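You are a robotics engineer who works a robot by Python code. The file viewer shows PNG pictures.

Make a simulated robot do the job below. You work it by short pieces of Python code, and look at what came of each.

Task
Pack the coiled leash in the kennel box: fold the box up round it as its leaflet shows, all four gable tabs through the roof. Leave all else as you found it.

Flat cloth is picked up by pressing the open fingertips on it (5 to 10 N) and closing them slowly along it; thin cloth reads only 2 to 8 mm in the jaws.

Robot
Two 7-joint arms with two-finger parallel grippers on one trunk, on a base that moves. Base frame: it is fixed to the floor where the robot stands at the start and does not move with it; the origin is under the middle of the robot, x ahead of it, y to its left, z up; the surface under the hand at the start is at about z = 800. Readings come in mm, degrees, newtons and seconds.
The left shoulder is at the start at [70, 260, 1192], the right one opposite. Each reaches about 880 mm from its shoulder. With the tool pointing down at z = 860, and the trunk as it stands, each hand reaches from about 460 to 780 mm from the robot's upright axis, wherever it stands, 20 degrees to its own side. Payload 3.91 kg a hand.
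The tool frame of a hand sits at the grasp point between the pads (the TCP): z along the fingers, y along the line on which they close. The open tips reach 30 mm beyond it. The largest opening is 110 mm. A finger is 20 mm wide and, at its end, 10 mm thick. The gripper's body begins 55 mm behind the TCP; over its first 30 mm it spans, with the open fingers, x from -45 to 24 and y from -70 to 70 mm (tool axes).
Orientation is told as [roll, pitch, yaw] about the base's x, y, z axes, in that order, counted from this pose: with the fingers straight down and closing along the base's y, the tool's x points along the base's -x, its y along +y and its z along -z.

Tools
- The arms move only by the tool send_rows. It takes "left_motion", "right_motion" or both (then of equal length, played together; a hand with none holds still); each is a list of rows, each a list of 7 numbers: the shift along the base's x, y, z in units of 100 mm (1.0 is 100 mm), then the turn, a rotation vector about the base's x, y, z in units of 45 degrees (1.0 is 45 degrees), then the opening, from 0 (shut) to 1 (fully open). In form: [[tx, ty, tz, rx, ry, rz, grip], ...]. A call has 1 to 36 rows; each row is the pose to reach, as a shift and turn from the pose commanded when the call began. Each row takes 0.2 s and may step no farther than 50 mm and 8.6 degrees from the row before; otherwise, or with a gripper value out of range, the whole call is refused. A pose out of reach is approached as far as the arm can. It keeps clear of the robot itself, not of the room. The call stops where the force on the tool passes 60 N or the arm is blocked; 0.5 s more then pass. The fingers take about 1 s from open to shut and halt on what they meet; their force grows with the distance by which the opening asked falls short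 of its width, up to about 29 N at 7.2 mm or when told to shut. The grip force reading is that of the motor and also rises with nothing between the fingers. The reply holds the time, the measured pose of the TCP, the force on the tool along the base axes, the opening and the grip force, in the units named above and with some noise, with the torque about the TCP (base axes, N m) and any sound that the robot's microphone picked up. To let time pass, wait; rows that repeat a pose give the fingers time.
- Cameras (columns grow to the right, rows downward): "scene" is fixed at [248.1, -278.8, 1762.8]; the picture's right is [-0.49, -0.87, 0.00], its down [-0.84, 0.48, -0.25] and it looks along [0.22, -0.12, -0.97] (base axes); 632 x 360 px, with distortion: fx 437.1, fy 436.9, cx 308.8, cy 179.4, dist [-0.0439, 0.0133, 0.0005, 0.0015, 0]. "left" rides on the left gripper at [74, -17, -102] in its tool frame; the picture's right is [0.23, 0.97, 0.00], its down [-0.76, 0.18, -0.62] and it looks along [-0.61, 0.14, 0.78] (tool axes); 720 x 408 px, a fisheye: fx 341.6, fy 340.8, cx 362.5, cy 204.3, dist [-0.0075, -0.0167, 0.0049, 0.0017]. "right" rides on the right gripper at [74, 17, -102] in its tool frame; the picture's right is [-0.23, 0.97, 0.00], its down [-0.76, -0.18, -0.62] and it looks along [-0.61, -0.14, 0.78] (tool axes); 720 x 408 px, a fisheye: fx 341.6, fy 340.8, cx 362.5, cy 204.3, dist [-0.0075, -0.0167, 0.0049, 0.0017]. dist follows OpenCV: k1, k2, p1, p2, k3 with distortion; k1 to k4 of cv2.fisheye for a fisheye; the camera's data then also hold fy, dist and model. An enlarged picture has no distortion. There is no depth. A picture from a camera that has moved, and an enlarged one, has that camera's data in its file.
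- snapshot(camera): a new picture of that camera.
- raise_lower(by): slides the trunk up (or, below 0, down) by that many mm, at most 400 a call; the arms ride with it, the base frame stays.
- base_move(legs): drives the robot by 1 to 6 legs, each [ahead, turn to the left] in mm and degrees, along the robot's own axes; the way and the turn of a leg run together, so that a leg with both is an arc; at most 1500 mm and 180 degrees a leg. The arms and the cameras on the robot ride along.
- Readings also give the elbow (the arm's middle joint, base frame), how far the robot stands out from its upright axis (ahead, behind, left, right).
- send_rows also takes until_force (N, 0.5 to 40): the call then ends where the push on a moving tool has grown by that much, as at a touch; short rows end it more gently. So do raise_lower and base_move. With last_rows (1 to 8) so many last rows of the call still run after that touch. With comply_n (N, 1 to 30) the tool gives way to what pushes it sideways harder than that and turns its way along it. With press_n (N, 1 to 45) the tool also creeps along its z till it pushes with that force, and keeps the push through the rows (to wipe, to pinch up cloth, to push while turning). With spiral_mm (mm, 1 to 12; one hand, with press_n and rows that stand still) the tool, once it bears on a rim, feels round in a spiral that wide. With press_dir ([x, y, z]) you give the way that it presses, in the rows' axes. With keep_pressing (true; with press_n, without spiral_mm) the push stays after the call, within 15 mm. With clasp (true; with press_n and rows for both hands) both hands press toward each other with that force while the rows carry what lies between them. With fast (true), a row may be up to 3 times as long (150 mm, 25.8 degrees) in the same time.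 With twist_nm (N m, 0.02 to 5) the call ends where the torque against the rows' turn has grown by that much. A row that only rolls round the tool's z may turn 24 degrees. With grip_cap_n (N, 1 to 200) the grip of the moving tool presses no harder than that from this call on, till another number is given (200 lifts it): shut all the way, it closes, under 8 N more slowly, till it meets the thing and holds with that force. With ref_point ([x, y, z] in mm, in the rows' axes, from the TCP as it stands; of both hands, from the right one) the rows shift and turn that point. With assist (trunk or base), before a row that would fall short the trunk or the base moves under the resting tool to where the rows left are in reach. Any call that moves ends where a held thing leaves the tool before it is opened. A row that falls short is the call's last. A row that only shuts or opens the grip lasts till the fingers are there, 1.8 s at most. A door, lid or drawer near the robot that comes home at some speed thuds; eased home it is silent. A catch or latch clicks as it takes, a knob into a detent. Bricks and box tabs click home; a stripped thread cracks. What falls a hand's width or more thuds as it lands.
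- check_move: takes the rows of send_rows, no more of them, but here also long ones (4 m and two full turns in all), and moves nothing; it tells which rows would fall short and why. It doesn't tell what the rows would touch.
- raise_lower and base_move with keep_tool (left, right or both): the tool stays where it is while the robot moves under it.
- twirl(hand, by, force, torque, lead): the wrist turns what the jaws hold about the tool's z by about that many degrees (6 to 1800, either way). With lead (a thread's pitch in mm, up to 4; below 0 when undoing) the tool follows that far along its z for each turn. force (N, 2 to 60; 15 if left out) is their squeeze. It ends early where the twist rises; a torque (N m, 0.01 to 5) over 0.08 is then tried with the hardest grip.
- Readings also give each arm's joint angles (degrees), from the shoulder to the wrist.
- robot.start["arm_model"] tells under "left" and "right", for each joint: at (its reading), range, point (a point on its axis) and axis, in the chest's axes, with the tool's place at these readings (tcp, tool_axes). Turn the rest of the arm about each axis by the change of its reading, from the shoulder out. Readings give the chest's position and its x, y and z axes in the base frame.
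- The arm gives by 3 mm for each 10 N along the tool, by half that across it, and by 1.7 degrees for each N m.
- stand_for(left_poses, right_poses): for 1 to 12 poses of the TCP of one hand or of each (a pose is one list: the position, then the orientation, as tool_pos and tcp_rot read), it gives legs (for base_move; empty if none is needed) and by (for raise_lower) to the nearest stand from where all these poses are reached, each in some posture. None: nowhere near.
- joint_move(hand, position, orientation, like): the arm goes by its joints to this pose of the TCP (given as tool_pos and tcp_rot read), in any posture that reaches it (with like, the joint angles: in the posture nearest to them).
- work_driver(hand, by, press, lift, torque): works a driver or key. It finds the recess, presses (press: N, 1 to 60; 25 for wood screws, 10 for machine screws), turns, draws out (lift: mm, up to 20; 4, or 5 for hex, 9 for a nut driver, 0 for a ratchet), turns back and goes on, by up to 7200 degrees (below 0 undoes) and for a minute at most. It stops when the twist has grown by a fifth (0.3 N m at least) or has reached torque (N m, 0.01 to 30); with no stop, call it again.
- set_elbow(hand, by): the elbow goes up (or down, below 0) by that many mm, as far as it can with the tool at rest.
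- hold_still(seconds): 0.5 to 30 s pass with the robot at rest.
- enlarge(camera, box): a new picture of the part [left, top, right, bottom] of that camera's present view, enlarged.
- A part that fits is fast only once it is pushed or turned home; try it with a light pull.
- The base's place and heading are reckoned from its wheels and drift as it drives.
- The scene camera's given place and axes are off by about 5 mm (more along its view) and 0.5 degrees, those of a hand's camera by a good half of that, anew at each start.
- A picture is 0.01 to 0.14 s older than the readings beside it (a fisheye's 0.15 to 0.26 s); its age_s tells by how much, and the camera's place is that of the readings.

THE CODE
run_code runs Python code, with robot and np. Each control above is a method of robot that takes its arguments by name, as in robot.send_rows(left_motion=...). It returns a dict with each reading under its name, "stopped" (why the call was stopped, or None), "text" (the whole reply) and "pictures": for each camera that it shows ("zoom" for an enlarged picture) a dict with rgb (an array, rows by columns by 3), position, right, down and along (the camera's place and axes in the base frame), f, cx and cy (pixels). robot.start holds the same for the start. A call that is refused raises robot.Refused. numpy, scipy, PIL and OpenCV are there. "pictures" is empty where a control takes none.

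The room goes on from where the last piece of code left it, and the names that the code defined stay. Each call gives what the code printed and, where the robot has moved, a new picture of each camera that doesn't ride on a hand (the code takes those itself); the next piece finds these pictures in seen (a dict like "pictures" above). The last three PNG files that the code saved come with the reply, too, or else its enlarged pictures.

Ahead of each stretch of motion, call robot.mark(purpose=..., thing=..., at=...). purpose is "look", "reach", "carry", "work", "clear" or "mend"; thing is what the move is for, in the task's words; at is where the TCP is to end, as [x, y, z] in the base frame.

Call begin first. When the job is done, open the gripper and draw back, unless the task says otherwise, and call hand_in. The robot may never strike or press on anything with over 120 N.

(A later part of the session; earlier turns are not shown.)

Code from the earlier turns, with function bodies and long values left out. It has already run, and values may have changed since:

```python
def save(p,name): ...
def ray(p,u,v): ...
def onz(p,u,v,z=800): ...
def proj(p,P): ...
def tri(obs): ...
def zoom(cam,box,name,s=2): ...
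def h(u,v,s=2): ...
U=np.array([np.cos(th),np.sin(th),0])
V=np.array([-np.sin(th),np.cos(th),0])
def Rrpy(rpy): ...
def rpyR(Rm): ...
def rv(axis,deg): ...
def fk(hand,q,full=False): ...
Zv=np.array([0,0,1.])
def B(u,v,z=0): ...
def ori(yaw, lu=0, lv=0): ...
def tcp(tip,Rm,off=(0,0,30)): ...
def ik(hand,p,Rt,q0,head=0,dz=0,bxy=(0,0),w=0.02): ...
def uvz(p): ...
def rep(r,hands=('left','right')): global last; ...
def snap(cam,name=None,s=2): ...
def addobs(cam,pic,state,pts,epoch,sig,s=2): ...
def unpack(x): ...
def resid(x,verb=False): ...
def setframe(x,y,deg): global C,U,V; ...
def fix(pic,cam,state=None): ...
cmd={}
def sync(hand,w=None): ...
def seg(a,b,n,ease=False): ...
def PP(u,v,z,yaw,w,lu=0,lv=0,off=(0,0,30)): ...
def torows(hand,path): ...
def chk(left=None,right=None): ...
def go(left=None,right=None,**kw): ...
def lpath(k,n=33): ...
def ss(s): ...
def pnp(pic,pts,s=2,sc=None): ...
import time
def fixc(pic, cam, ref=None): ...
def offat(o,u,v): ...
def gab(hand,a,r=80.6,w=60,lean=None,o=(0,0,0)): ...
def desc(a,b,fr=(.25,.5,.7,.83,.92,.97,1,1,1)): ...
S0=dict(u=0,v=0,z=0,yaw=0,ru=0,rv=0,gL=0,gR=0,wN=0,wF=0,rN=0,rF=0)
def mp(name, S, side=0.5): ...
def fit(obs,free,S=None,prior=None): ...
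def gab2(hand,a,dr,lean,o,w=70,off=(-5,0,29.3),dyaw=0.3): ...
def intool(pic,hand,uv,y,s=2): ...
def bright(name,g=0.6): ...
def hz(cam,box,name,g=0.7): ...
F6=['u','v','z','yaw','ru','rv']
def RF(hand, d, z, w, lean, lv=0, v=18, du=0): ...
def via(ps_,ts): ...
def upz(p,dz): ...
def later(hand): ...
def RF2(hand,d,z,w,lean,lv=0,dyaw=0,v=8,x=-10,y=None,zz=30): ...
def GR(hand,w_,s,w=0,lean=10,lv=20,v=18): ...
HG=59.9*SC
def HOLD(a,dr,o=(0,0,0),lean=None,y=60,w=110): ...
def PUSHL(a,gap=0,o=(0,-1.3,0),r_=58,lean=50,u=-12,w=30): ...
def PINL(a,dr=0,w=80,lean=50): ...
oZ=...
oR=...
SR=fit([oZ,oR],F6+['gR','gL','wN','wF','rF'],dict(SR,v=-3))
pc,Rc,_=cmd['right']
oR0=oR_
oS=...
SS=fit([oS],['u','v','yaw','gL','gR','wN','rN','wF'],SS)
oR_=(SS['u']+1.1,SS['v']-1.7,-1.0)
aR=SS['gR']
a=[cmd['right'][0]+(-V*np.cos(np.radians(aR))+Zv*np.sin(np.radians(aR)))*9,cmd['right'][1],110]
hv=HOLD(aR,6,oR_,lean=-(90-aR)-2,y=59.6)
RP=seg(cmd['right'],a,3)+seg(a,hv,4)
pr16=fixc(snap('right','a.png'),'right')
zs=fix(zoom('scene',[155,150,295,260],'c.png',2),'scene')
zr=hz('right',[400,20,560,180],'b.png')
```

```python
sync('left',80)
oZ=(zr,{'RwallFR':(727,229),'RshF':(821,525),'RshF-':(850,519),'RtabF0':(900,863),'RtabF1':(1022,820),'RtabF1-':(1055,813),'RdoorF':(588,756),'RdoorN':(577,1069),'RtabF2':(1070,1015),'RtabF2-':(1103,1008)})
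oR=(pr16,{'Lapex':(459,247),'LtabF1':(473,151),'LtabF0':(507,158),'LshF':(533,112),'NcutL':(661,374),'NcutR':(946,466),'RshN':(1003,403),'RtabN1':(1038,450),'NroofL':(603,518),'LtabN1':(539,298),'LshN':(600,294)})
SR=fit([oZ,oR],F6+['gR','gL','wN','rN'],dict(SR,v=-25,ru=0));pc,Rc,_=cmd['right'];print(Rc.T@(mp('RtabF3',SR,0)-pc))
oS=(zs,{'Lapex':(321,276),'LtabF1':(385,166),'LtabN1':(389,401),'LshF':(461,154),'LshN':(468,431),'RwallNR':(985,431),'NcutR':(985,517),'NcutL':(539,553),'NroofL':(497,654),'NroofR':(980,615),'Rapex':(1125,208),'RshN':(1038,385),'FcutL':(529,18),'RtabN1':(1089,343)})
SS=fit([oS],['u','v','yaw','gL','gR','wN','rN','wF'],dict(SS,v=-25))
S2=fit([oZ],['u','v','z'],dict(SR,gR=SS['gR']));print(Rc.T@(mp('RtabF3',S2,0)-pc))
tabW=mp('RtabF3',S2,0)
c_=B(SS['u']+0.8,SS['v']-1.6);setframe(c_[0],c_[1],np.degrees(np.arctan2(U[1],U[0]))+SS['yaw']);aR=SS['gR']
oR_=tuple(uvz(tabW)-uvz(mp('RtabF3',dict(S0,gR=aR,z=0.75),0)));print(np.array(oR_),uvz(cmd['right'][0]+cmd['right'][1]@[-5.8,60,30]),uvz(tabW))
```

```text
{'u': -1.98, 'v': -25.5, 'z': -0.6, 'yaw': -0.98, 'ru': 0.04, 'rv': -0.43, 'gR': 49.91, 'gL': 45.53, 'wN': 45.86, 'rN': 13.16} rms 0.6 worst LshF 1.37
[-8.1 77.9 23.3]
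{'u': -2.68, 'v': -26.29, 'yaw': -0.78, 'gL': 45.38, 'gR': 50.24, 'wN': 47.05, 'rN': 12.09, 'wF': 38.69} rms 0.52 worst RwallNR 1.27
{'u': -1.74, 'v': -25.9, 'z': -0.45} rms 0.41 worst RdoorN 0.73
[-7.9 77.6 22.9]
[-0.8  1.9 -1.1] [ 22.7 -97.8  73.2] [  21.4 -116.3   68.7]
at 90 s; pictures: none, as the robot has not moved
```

```python
ln=-(90-aR)-1
rad=(-V*np.cos(np.radians(aR))+Zv*np.sin(np.radians(aR)))
a=[cmd['right'][0]+rad*14-V*2,cmd['right'][1],110]
RP=seg(cmd['right'],a,3)+seg(a,HOLD(aR,6,oR_,lean=ln,y=59.6),3)+[HOLD(aR,d,oR_,lean=ln,y=59.6) for d in (4,2,0.5,-1,-2,-2.5,-2.5,-2.5)]
robot.mark(purpose='mend',thing='door gable of the kennel box',at=[float(x) for x in RP[-1][0]])
if chk(None,RP): r=go(None,RP);rep(r,('left',))
time.sleep(.5);pr16=fixc(snap('right','a.png'),'right');zs=fix(zoom('scene',[165,150,305,260],'c.png',2),'scene');zr=hz('right',[400,20,560,180],'b.png')
```

```text
check: every row is in reach
t 92.4 stopped None
right tcp [485.3, -359.8, 928.6] [-40.6, -3.4, 156.9] tip uvz [ 27.  -69.6 105.9] F uvz [ 0.3 -0.5 -0.6] T [0.02, -0.01, -0.02] w 110.0 0.1 q [96.6, 49.1, -113.0, 111.7, -35.5, 17.2, -20.3]
  > right joints allow a turn about the tool's z of: [190.0, -150.0]
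  err right [-0.1 -0.2  0.6] [-0.1  0.4 -0.1]
t 92.4 stopped None
left tcp [555.4, -143.8, 845.6] [0.2, -50.0, -115.1] tip uvz [ -0.6 113.   26.3] F uvz [ 0.6  0.2 -0.6] T [-0.01, 0.0, -0.02] w 79.1 0.0 q [73.5, 34.3, -99.9, 103.4, -30.3, 7.3, 59.5]
  > right joints allow a turn about the tool's z of: [190.0, -150.0]
at 92 s; pictures: scene, a.png, c.png, b.png
```

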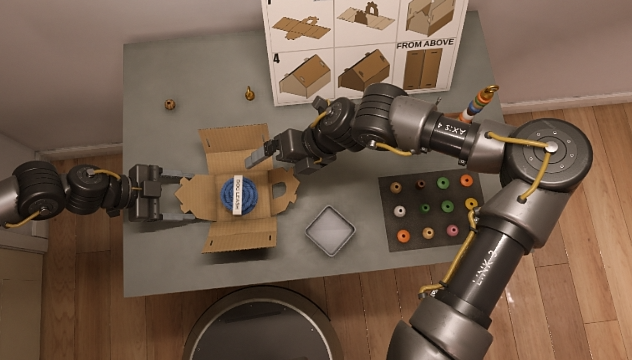

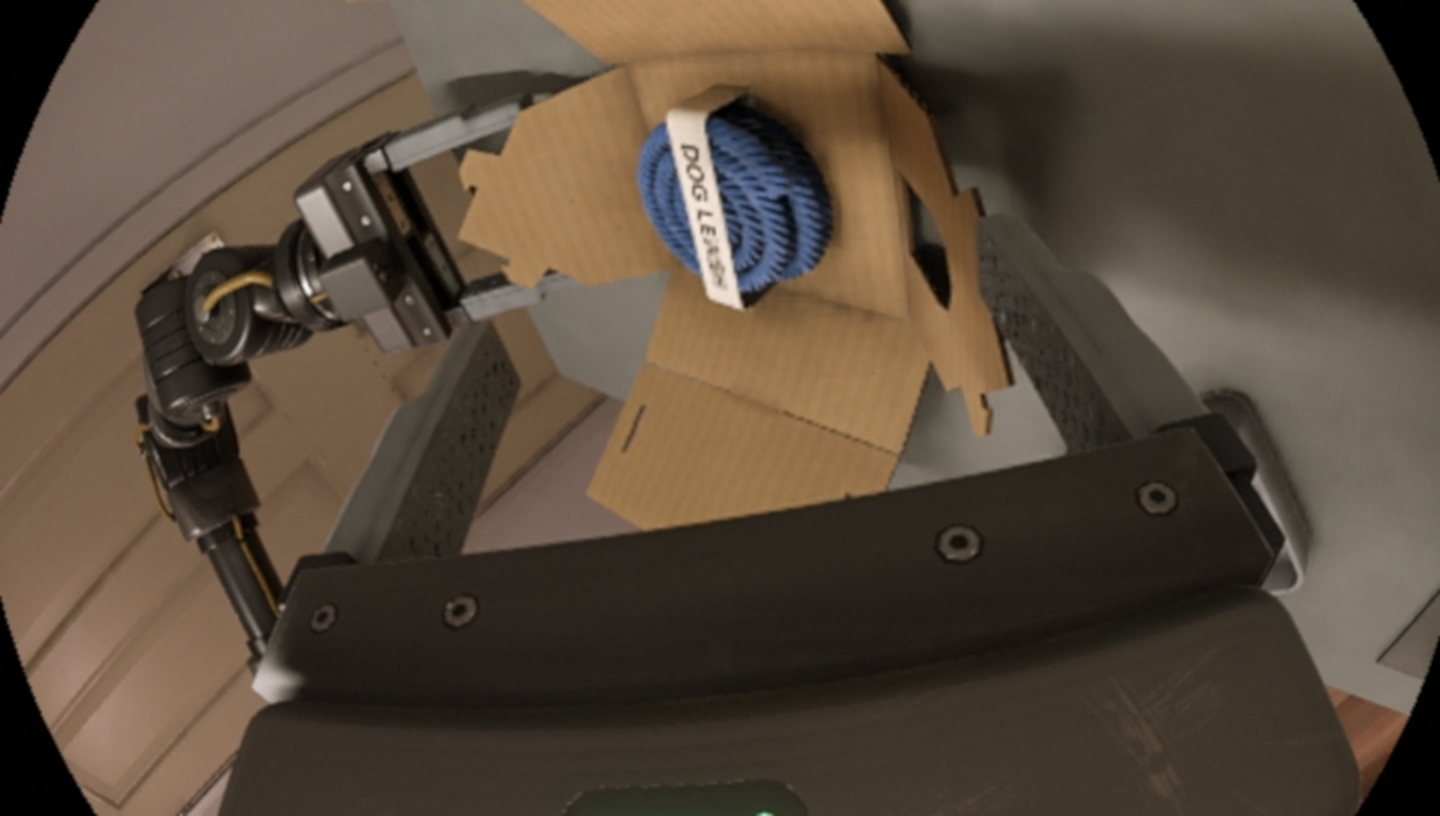

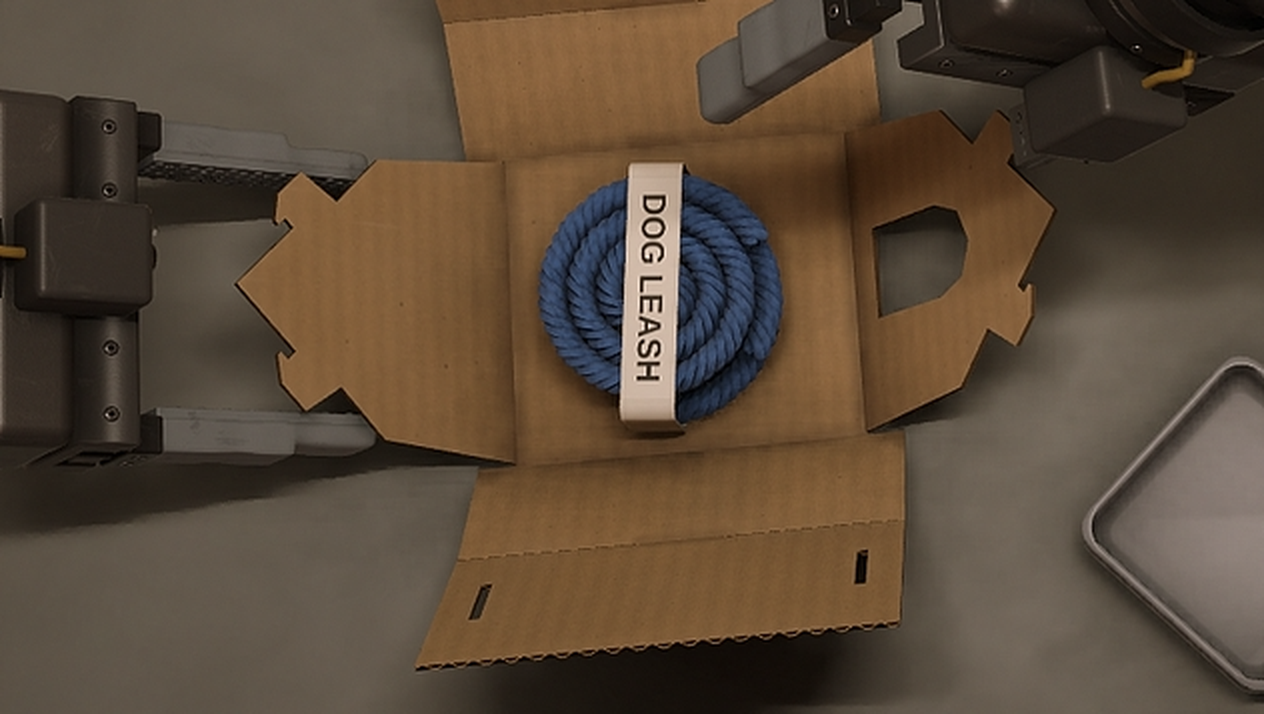

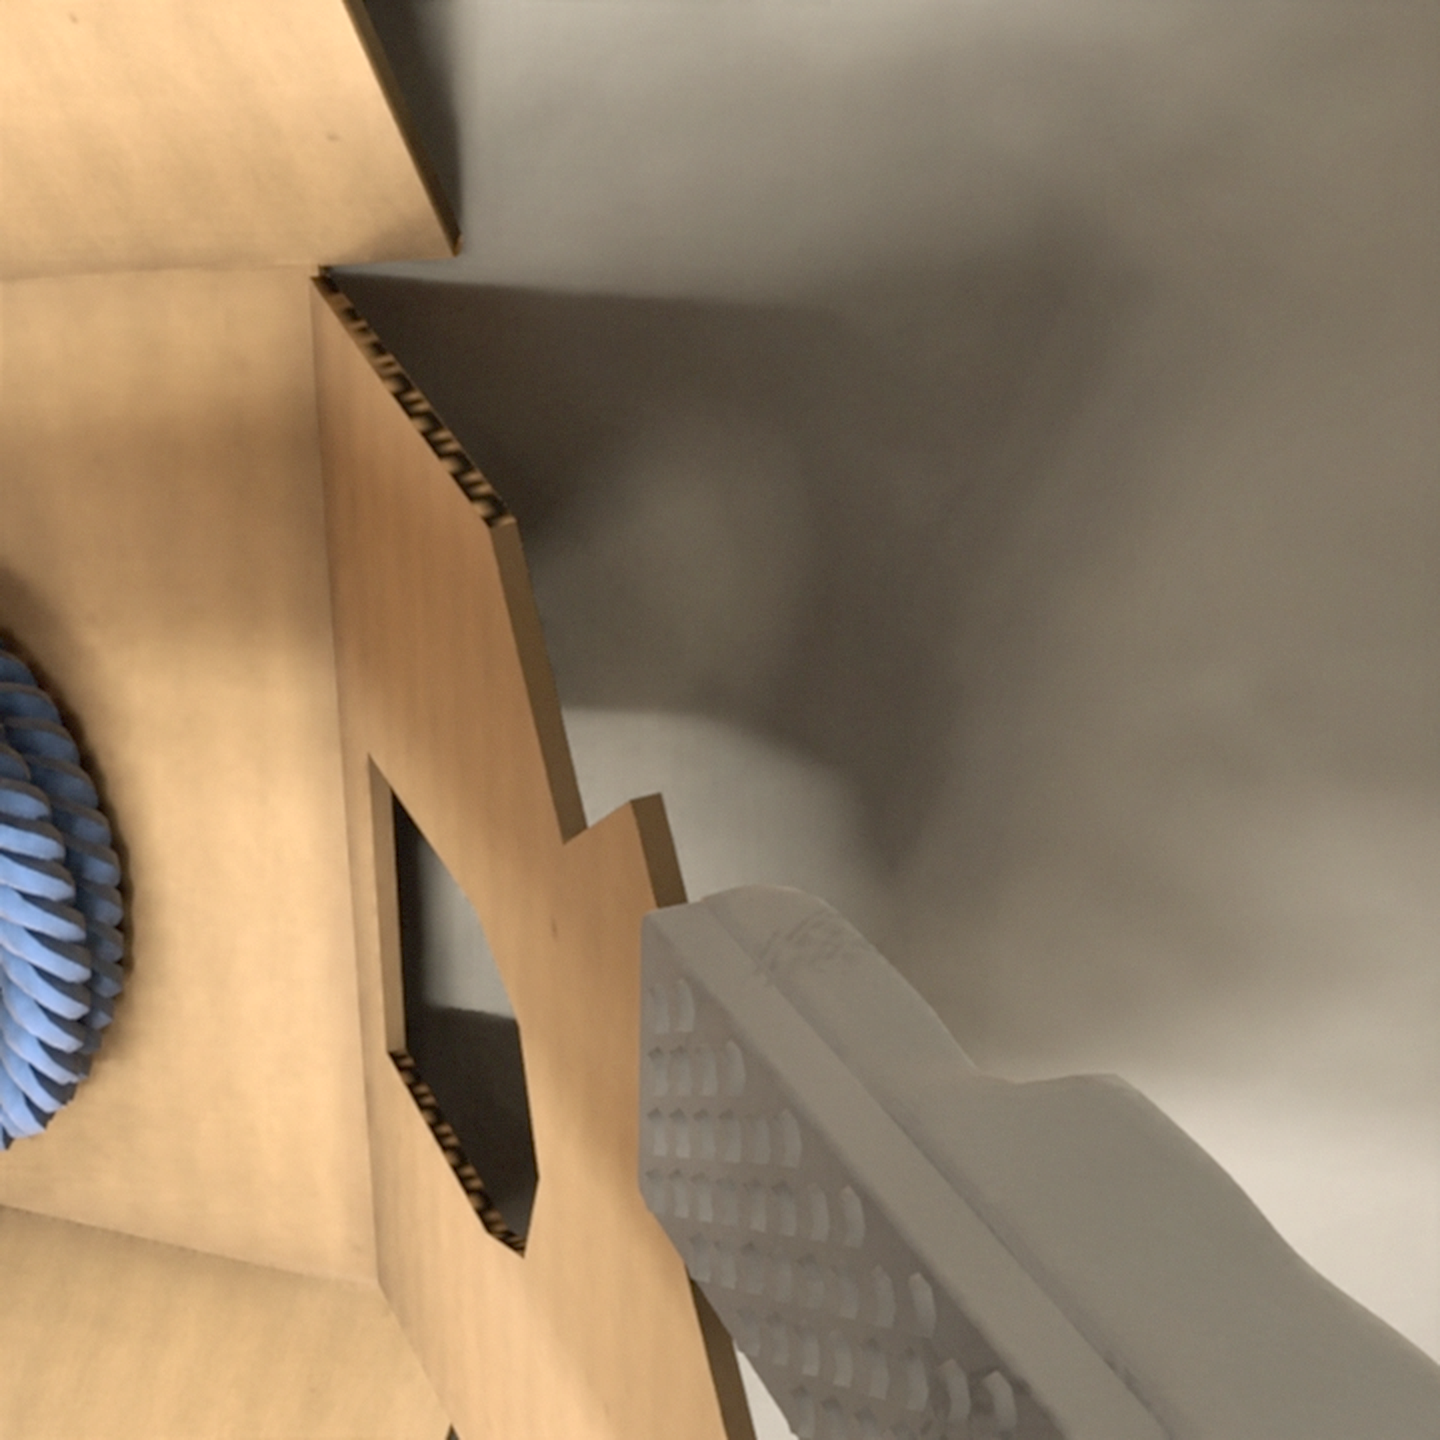

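```python
oS=(zs,{'Lapex':(237,285),'LtabF1':(301,175),'LtabN1':(305,410),'LshF':(376,161),'LshN':(384,439),'RwallNR':(902,433),'NcutR':(902,519),'NcutL':(457,561),'NroofL':(416,662),'NroofR':(900,619),'Rapex':(1052,211),'RshN':(961,387),'FcutL':(443,25),'RtabN1':(1017,345),'RshF':(941,112),'RtabF1':(1000,112),'RtabF0':(973,143)})
SS=fit([oS],['u','v','yaw','gL','gR','wN','rN','wF'],dict(SS,u=0,v=0,yaw=0))
oZ=(zr,{'RwallFR':(455,255),'RshF':(488,527),'RshF-':(514,517),'RtabF0':(564,845),'RtabF1':(630,801),'RtabF1-':(661,793),'RdoorF':(368,752),'RdoorN':(387,1052),'RdoorT':(538,1177)})
oR=(pr16,{'Lapex':(459,237),'LtabF1':(469,150),'LtabF0':(499,157),'LshF':(523,113),'NcutL':(644,361),'NcutR':(899,455),'RshN':(947,393),'RtabN1':(977,435),'NroofL':(587,495),'LtabN1':(534,287),'LshN':(590,287),'Rapex':(1008,386)})
SR=fit([oZ,oR],F6+['gR','gL','wN','rN'],dict(SR,u=0,v=5,yaw=0));pc,Rc,_=cmd['right'];print([Rc.T@(mp(k,SR,0)-pc) for k in ('RtabF3','RtabF2')])
S2=fit([oZ],['u','v','z'],dict(SR,gR=SS['gR']));print([Rc.T@(mp(k,S2,0)-pc) for k in ('RtabF3','RtabF2')])
z=zoom('scene',[275,160,315,190],'a.png',2);bright('a.png')
zl=hz('left',[200,70,520,270],'b.png',0.5)
```

```text
{'u': -1.87, 'v': 7.95, 'yaw': 0.57, 'gL': 45.52, 'gR': 47.05, 'wN': 47.1, 'rN': 11.82, 'wF': 38.92} rms 0.72 worst RwallNR 1.31
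{'u': -1.6, 'v': 9.92, 'z': -0.64, 'yaw': 0.55, 'ru': 0.21, 'rv': -0.53, 'gR': 47.21, 'gL': 45.67, 'wN': 47.28, 'rN': 10.39} rms 0.6 worst LtabF0 1.19
[array([-5.8, 58.6, 33.2]), array([ 3.5, 58.5, 33.7])]
{'u': -0.77, 'v': 9.2, 'z': 1.0} rms 0.28 worst RwallFR 0.46
[array([-5.1, 58.3, 31.4]), array([ 4.2, 58.2, 32. ])]
at 92 s; pictures: a.png, b.png
```

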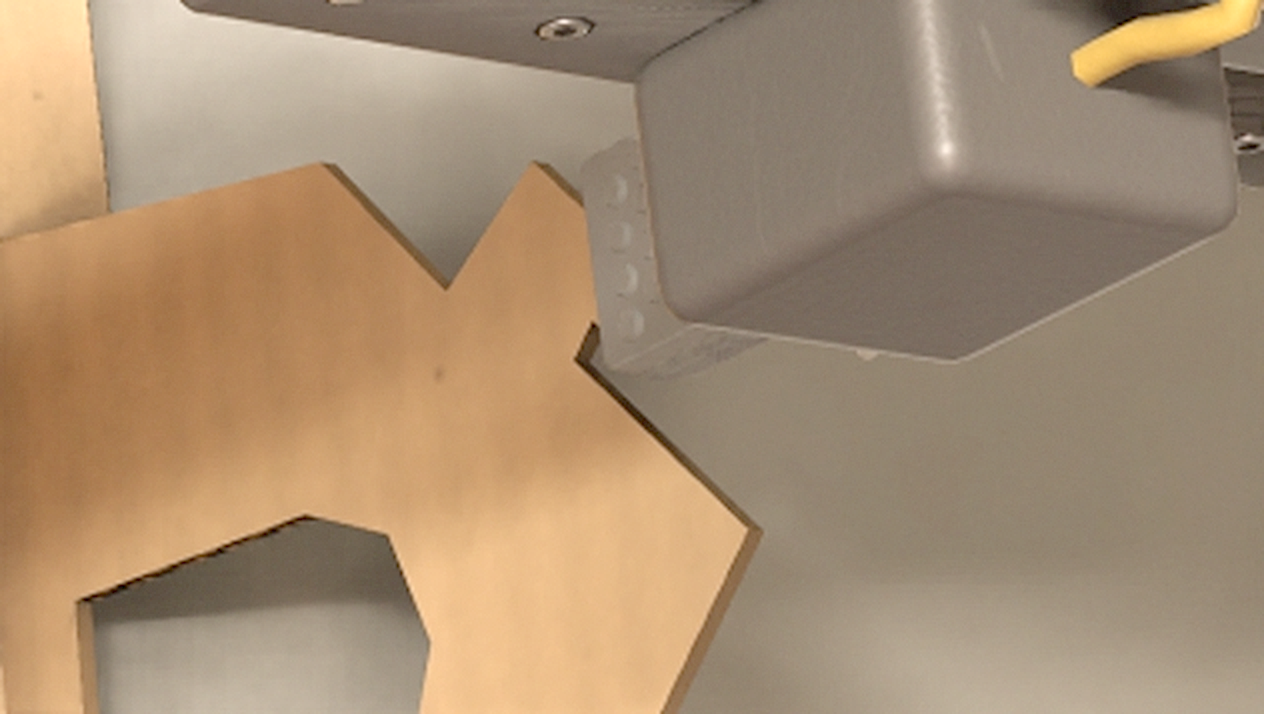

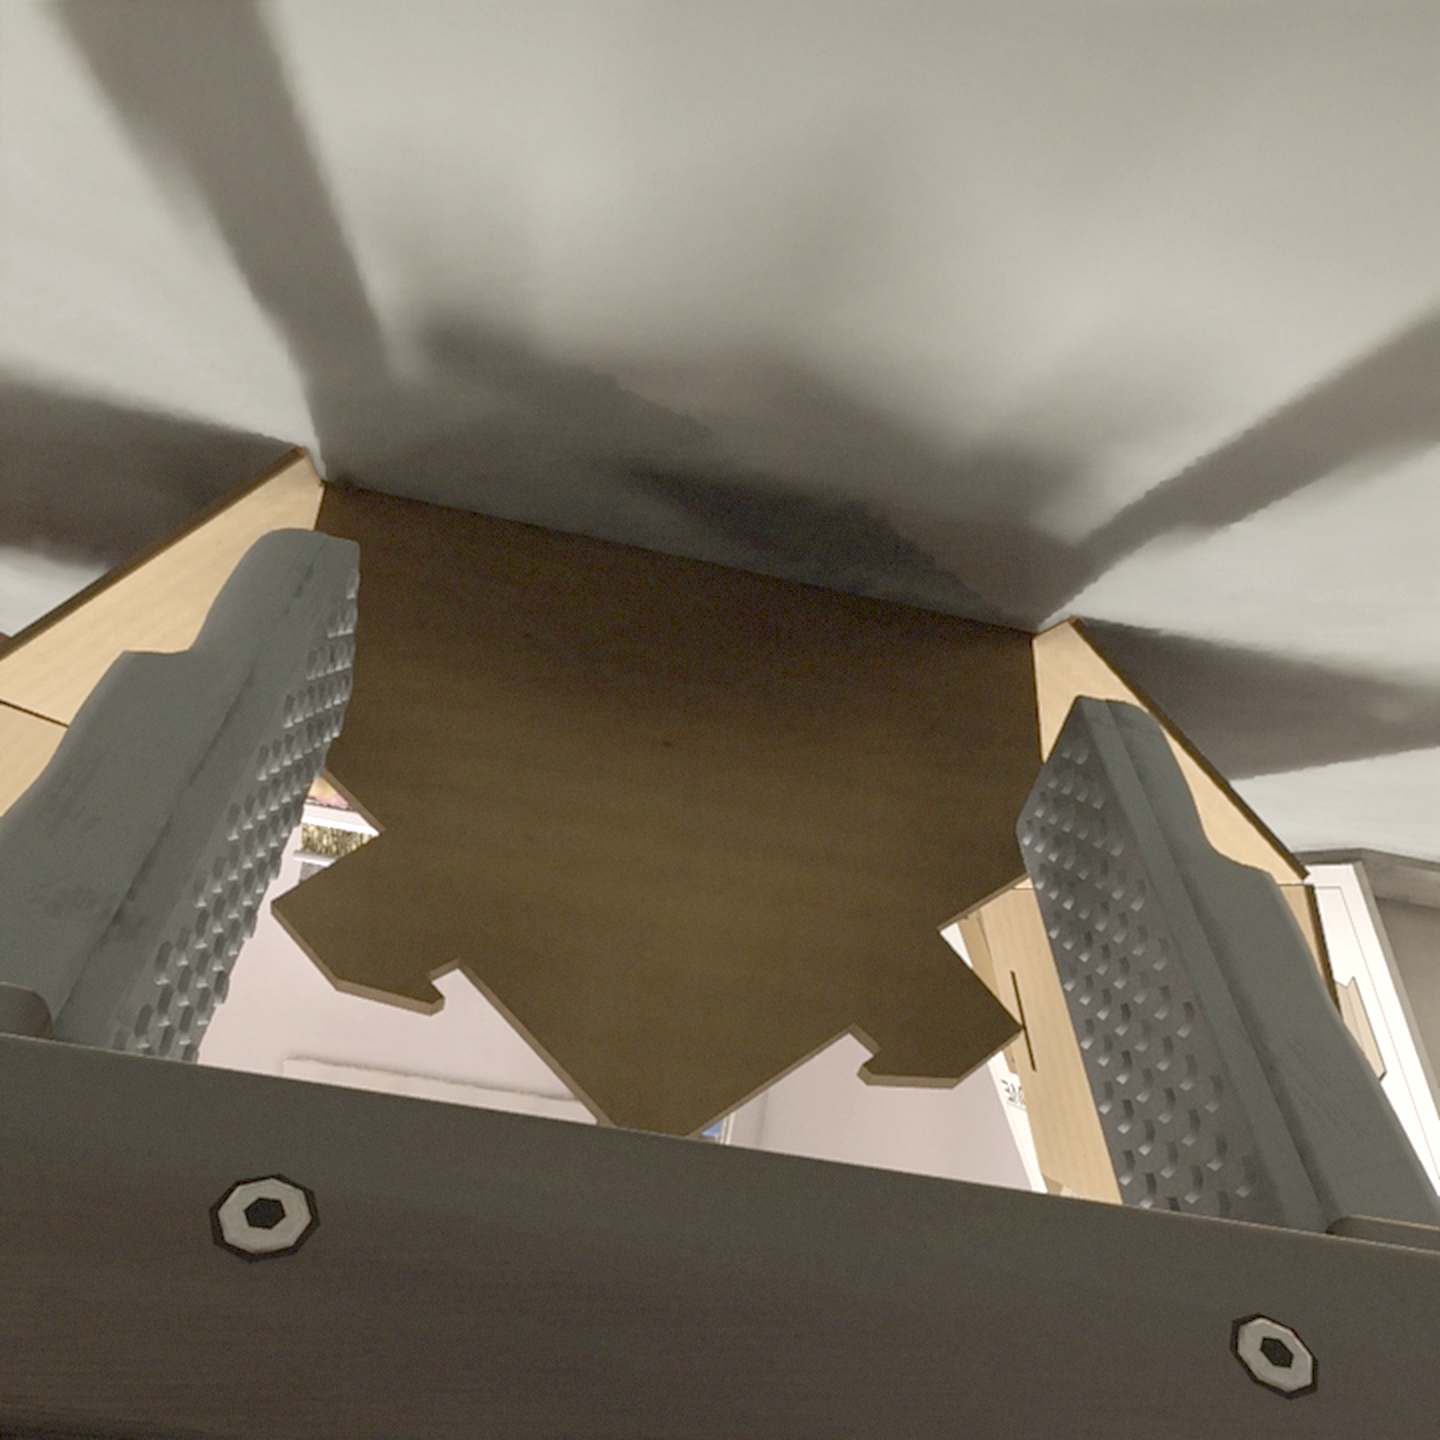

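```python
SL=fit([(zl,{'LwallNL':(305,457),'LwallFL':(1071,624),'FcutL':(1303,882),'LtabF0-':(938,927),'LtabF1-':(1024,1025),'LtabN1-':(272,903),'LtabN0-':(385,829),'LtabN6-':(460,959),'LtabF6-':(855,1023),'LtabN2':(334,989),'LtabF2':(955,1087)})],F6[:4]+['gL'],dict(SS,wF=36))
oL_=(SL['u'],(SL['v']+SS['v']-3.3)/2,SL['z']-0.75);print(oL_)
def PUSHL(a,gap=0,r_=54,lean=50,w=56):
    c,s=np.cos(np.radians(a)),np.sin(np.radians(a));n=0.75+gap
    return PP(oL_[0],oL_[1]+HG+r_*c+n*s,oL_[2]+r_*s-n*c,270+0.5,w,0,lean,off=(-10,0,30))
print(uvz(cmd['left'][0]),uvz(PUSHL(42)[0]))
LP=[PUSHL(a,r_=np.interp(a,[45,89],[56,53])) for a in (42,44,47,51,56,62,68,74,79,83,86,88,88,88)]
robot.mark(purpose='work',thing='back gable of the kennel box',at=[float(x) for x in LP[-1][0]])
if chk(LP): r=go(LP);rep(r,('right',))
time.sleep(.5);pr16=fixc(snap('right','a.png'),'right');zs=fix(zoom('scene',[165,150,305,260],'c.png',2),'scene');zr=hz('right',[400,20,560,180],'b.png')
```

```text
{'u': -1.94, 'v': 5.64, 'z': -1.07, 'yaw': 0.67, 'gL': 46.05} rms 0.33 worst LwallFL 0.68
(np.float64(-1.9434135626949371), np.float64(5.144914835802256), np.float64(-1.8247432482524215))
[ -1.  135.6  45.7] [ -2.  135.3  45.4]
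check: every row is in reach
t 95.3 stopped None
left tcp [536.7, -178.4, 864.3] [-0.7, -49.9, -114.6] tip uvz [-2.8 73.8 45. ] F uvz [0.2 0.2 0.1] T [0.02, -0.03, 0.02] w 55.2 0.0 q [74.5, 29.7, -98.1, 104.0, -32.1, 4.6, 64.1]
  > left joints allow a turn about the tool's z of: [250.0, -110.0]
  err left [-1.  -0.2  1.5] [0.1 0.  0.2]
t 95.3 stopped None
right tcp [486.4, -360.7, 927.7] [-40.5, -3.2, 156.8] tip uvz [ 28.5 -70.  104.9] F uvz [ 0.7 -0.5  0.1] T [-0.03, 0.01, -0.01] w 110.0 0.1 q [96.5, 49.0, -113.1, 111.6, -35.4, 17.1, -20.4]
  > left joints allow a turn about the tool's z of: [250.0, -110.0]
at 95 s; pictures: scene, a.png, c.png, b.png
```

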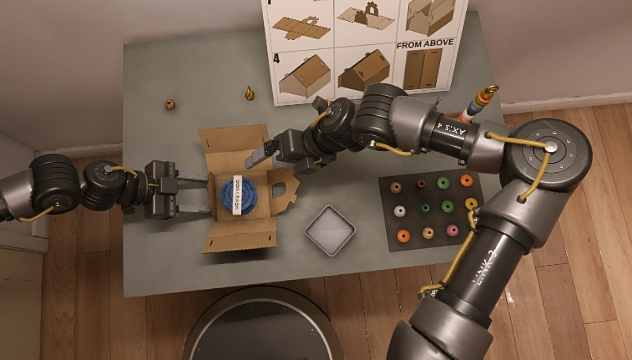

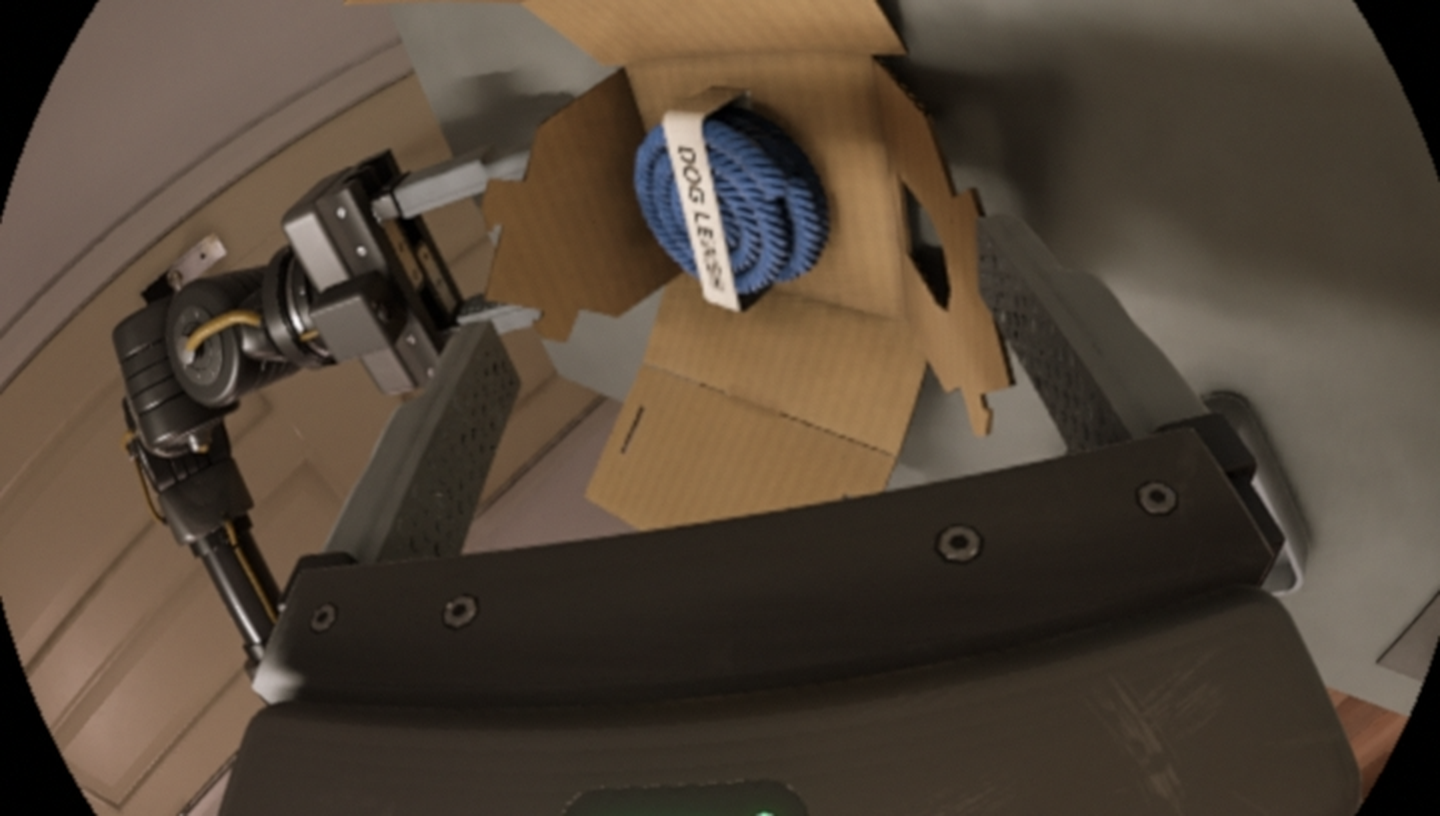

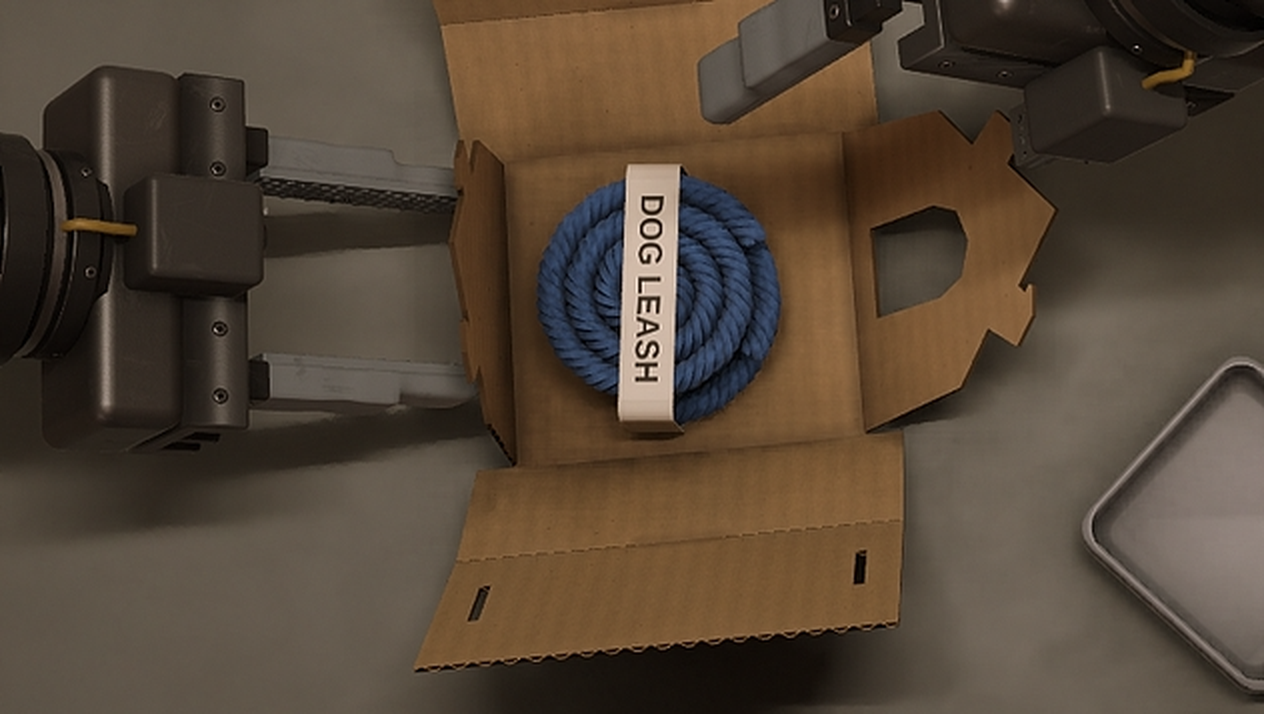

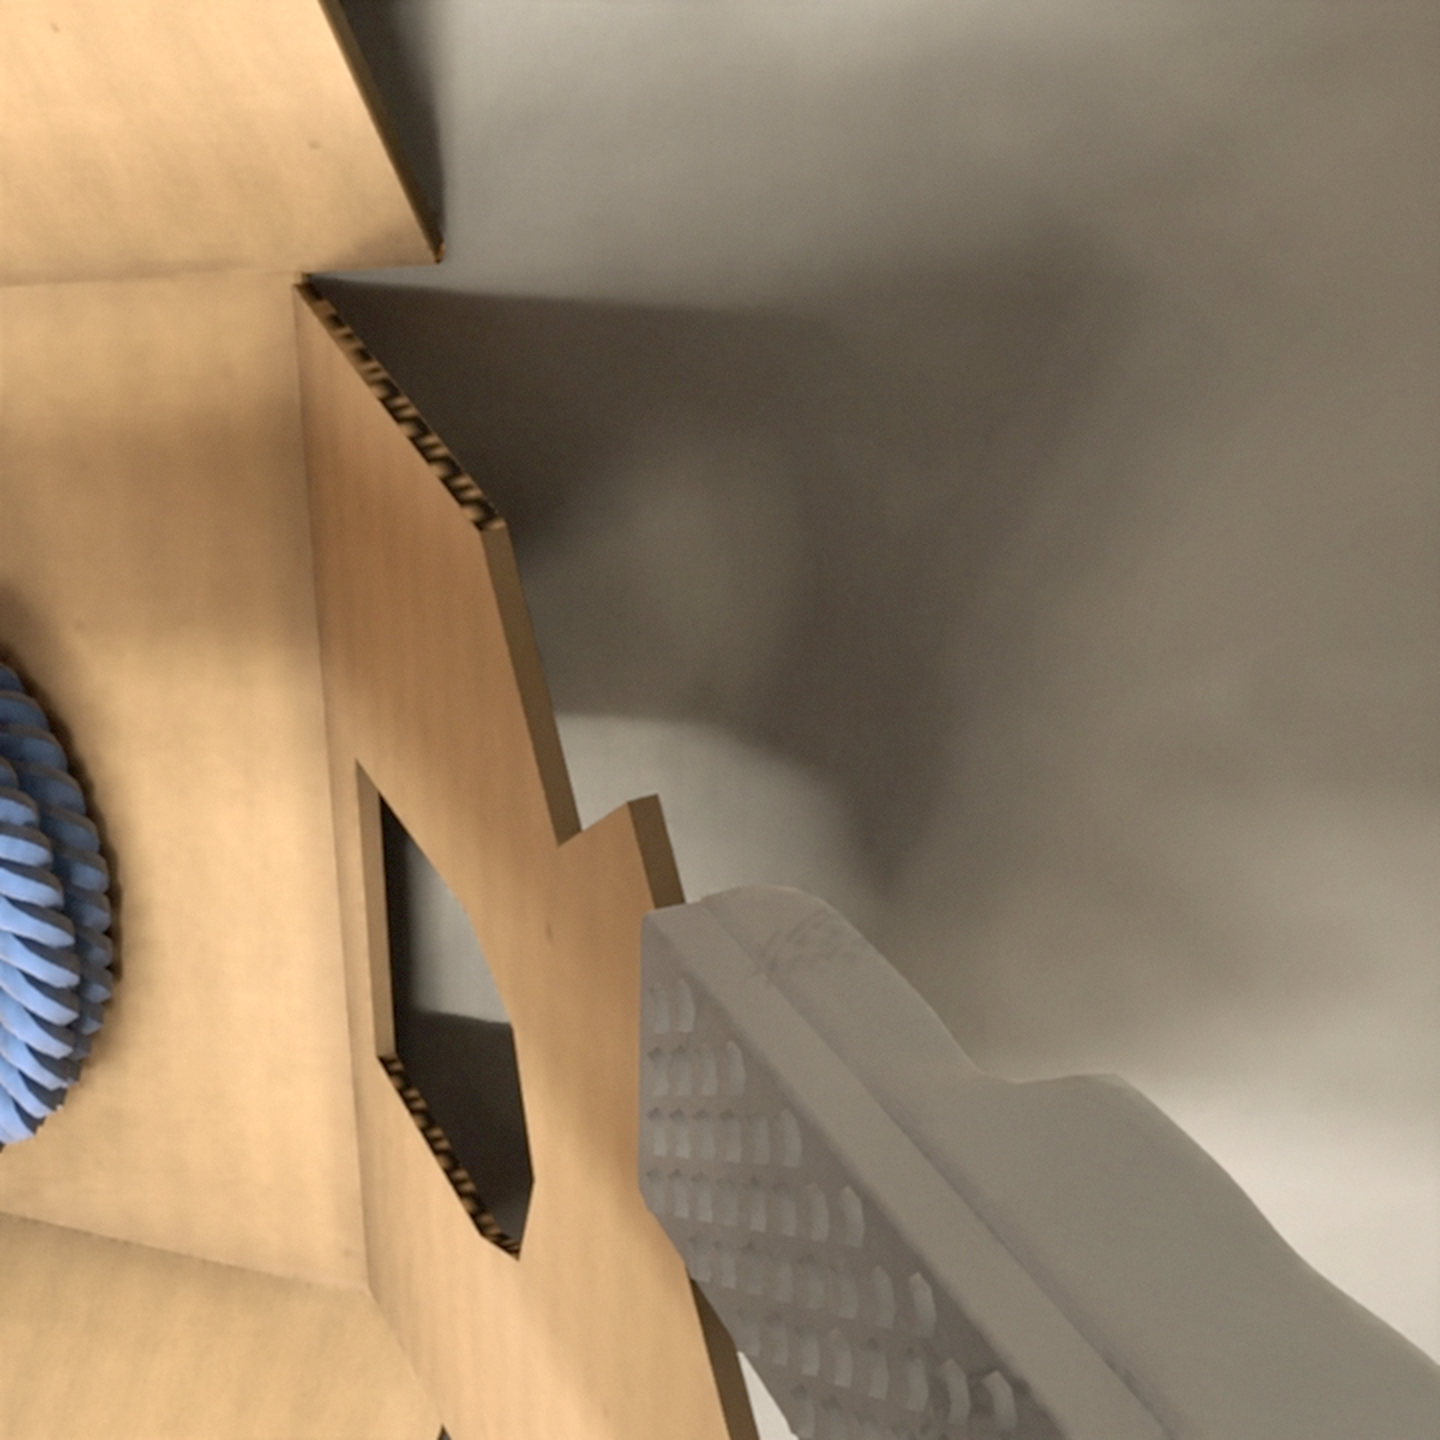

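```python
aR=46.5
oR_=tuple(uvz(cmd['right'][0])-uvz(HOLD(aR,0.3,(0,0,0),lean=ln,y=59.6)[0]));print(np.array(oR_))
tab=[(46.5,-1.2),(48.5,-2.2),(52,-3),(57,-3.8),(62,-4.5),(67,-5),(71,-5),(73,-5),(73,-5)]
RP=[HOLD(a,d,oR_,lean=max(ln,-(90-a)),y=59.6) for a,d in tab]
robot.mark(purpose='work',thing='door gable of the kennel box',at=[float(x) for x in HOLD(90,-5,oR_)[0]])
if chk(None,RP): r=go(None,RP);rep(r,('left',))
time.sleep(.5);pr16=fixc(snap('right','a.png'),'right');zs=fix(zoom('scene',[165,150,305,260],'c.png',2),'scene');zr=hz('right',[400,20,560,180],'b.png')
```

```text
[-0.8  8.1  0.7]
check: every row is in reach
t 97.5 stopped None
right tcp [510.4, -303.8, 929.6] [-16.6, -3.9, 155.5] tip uvz [ 25.5 -19.2 100.9] F uvz [ 0.6 -1.   2. ] T [-0.15, 0.08, 0.01] w 110.1 0.5 q [105.1, 26.5, -115.5, 109.4, -51.6, 11.5, -1.9]
  > right joints allow a turn about the tool's z of: [180.0, -170.0]
  err right [-1.   1.6  1.2] [-0.4  0.2 -0. ]
t 97.5 stopped None
left tcp [536.6, -178.2, 864.3] [-0.7, -49.9, -114.6] tip uvz [-3.  73.9 45. ] F uvz [-0.7  0.9 -0.3] T [-0.02, 0.02, 0.01] w 55.2 0.0 q [74.6, 29.7, -98.0, 104.1, -32.2, 4.6, 64.2]
  > right joints allow a turn about the tool's z of: [180.0, -170.0]
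at 98 s; pictures: scene, a.png, c.png, b.png
```

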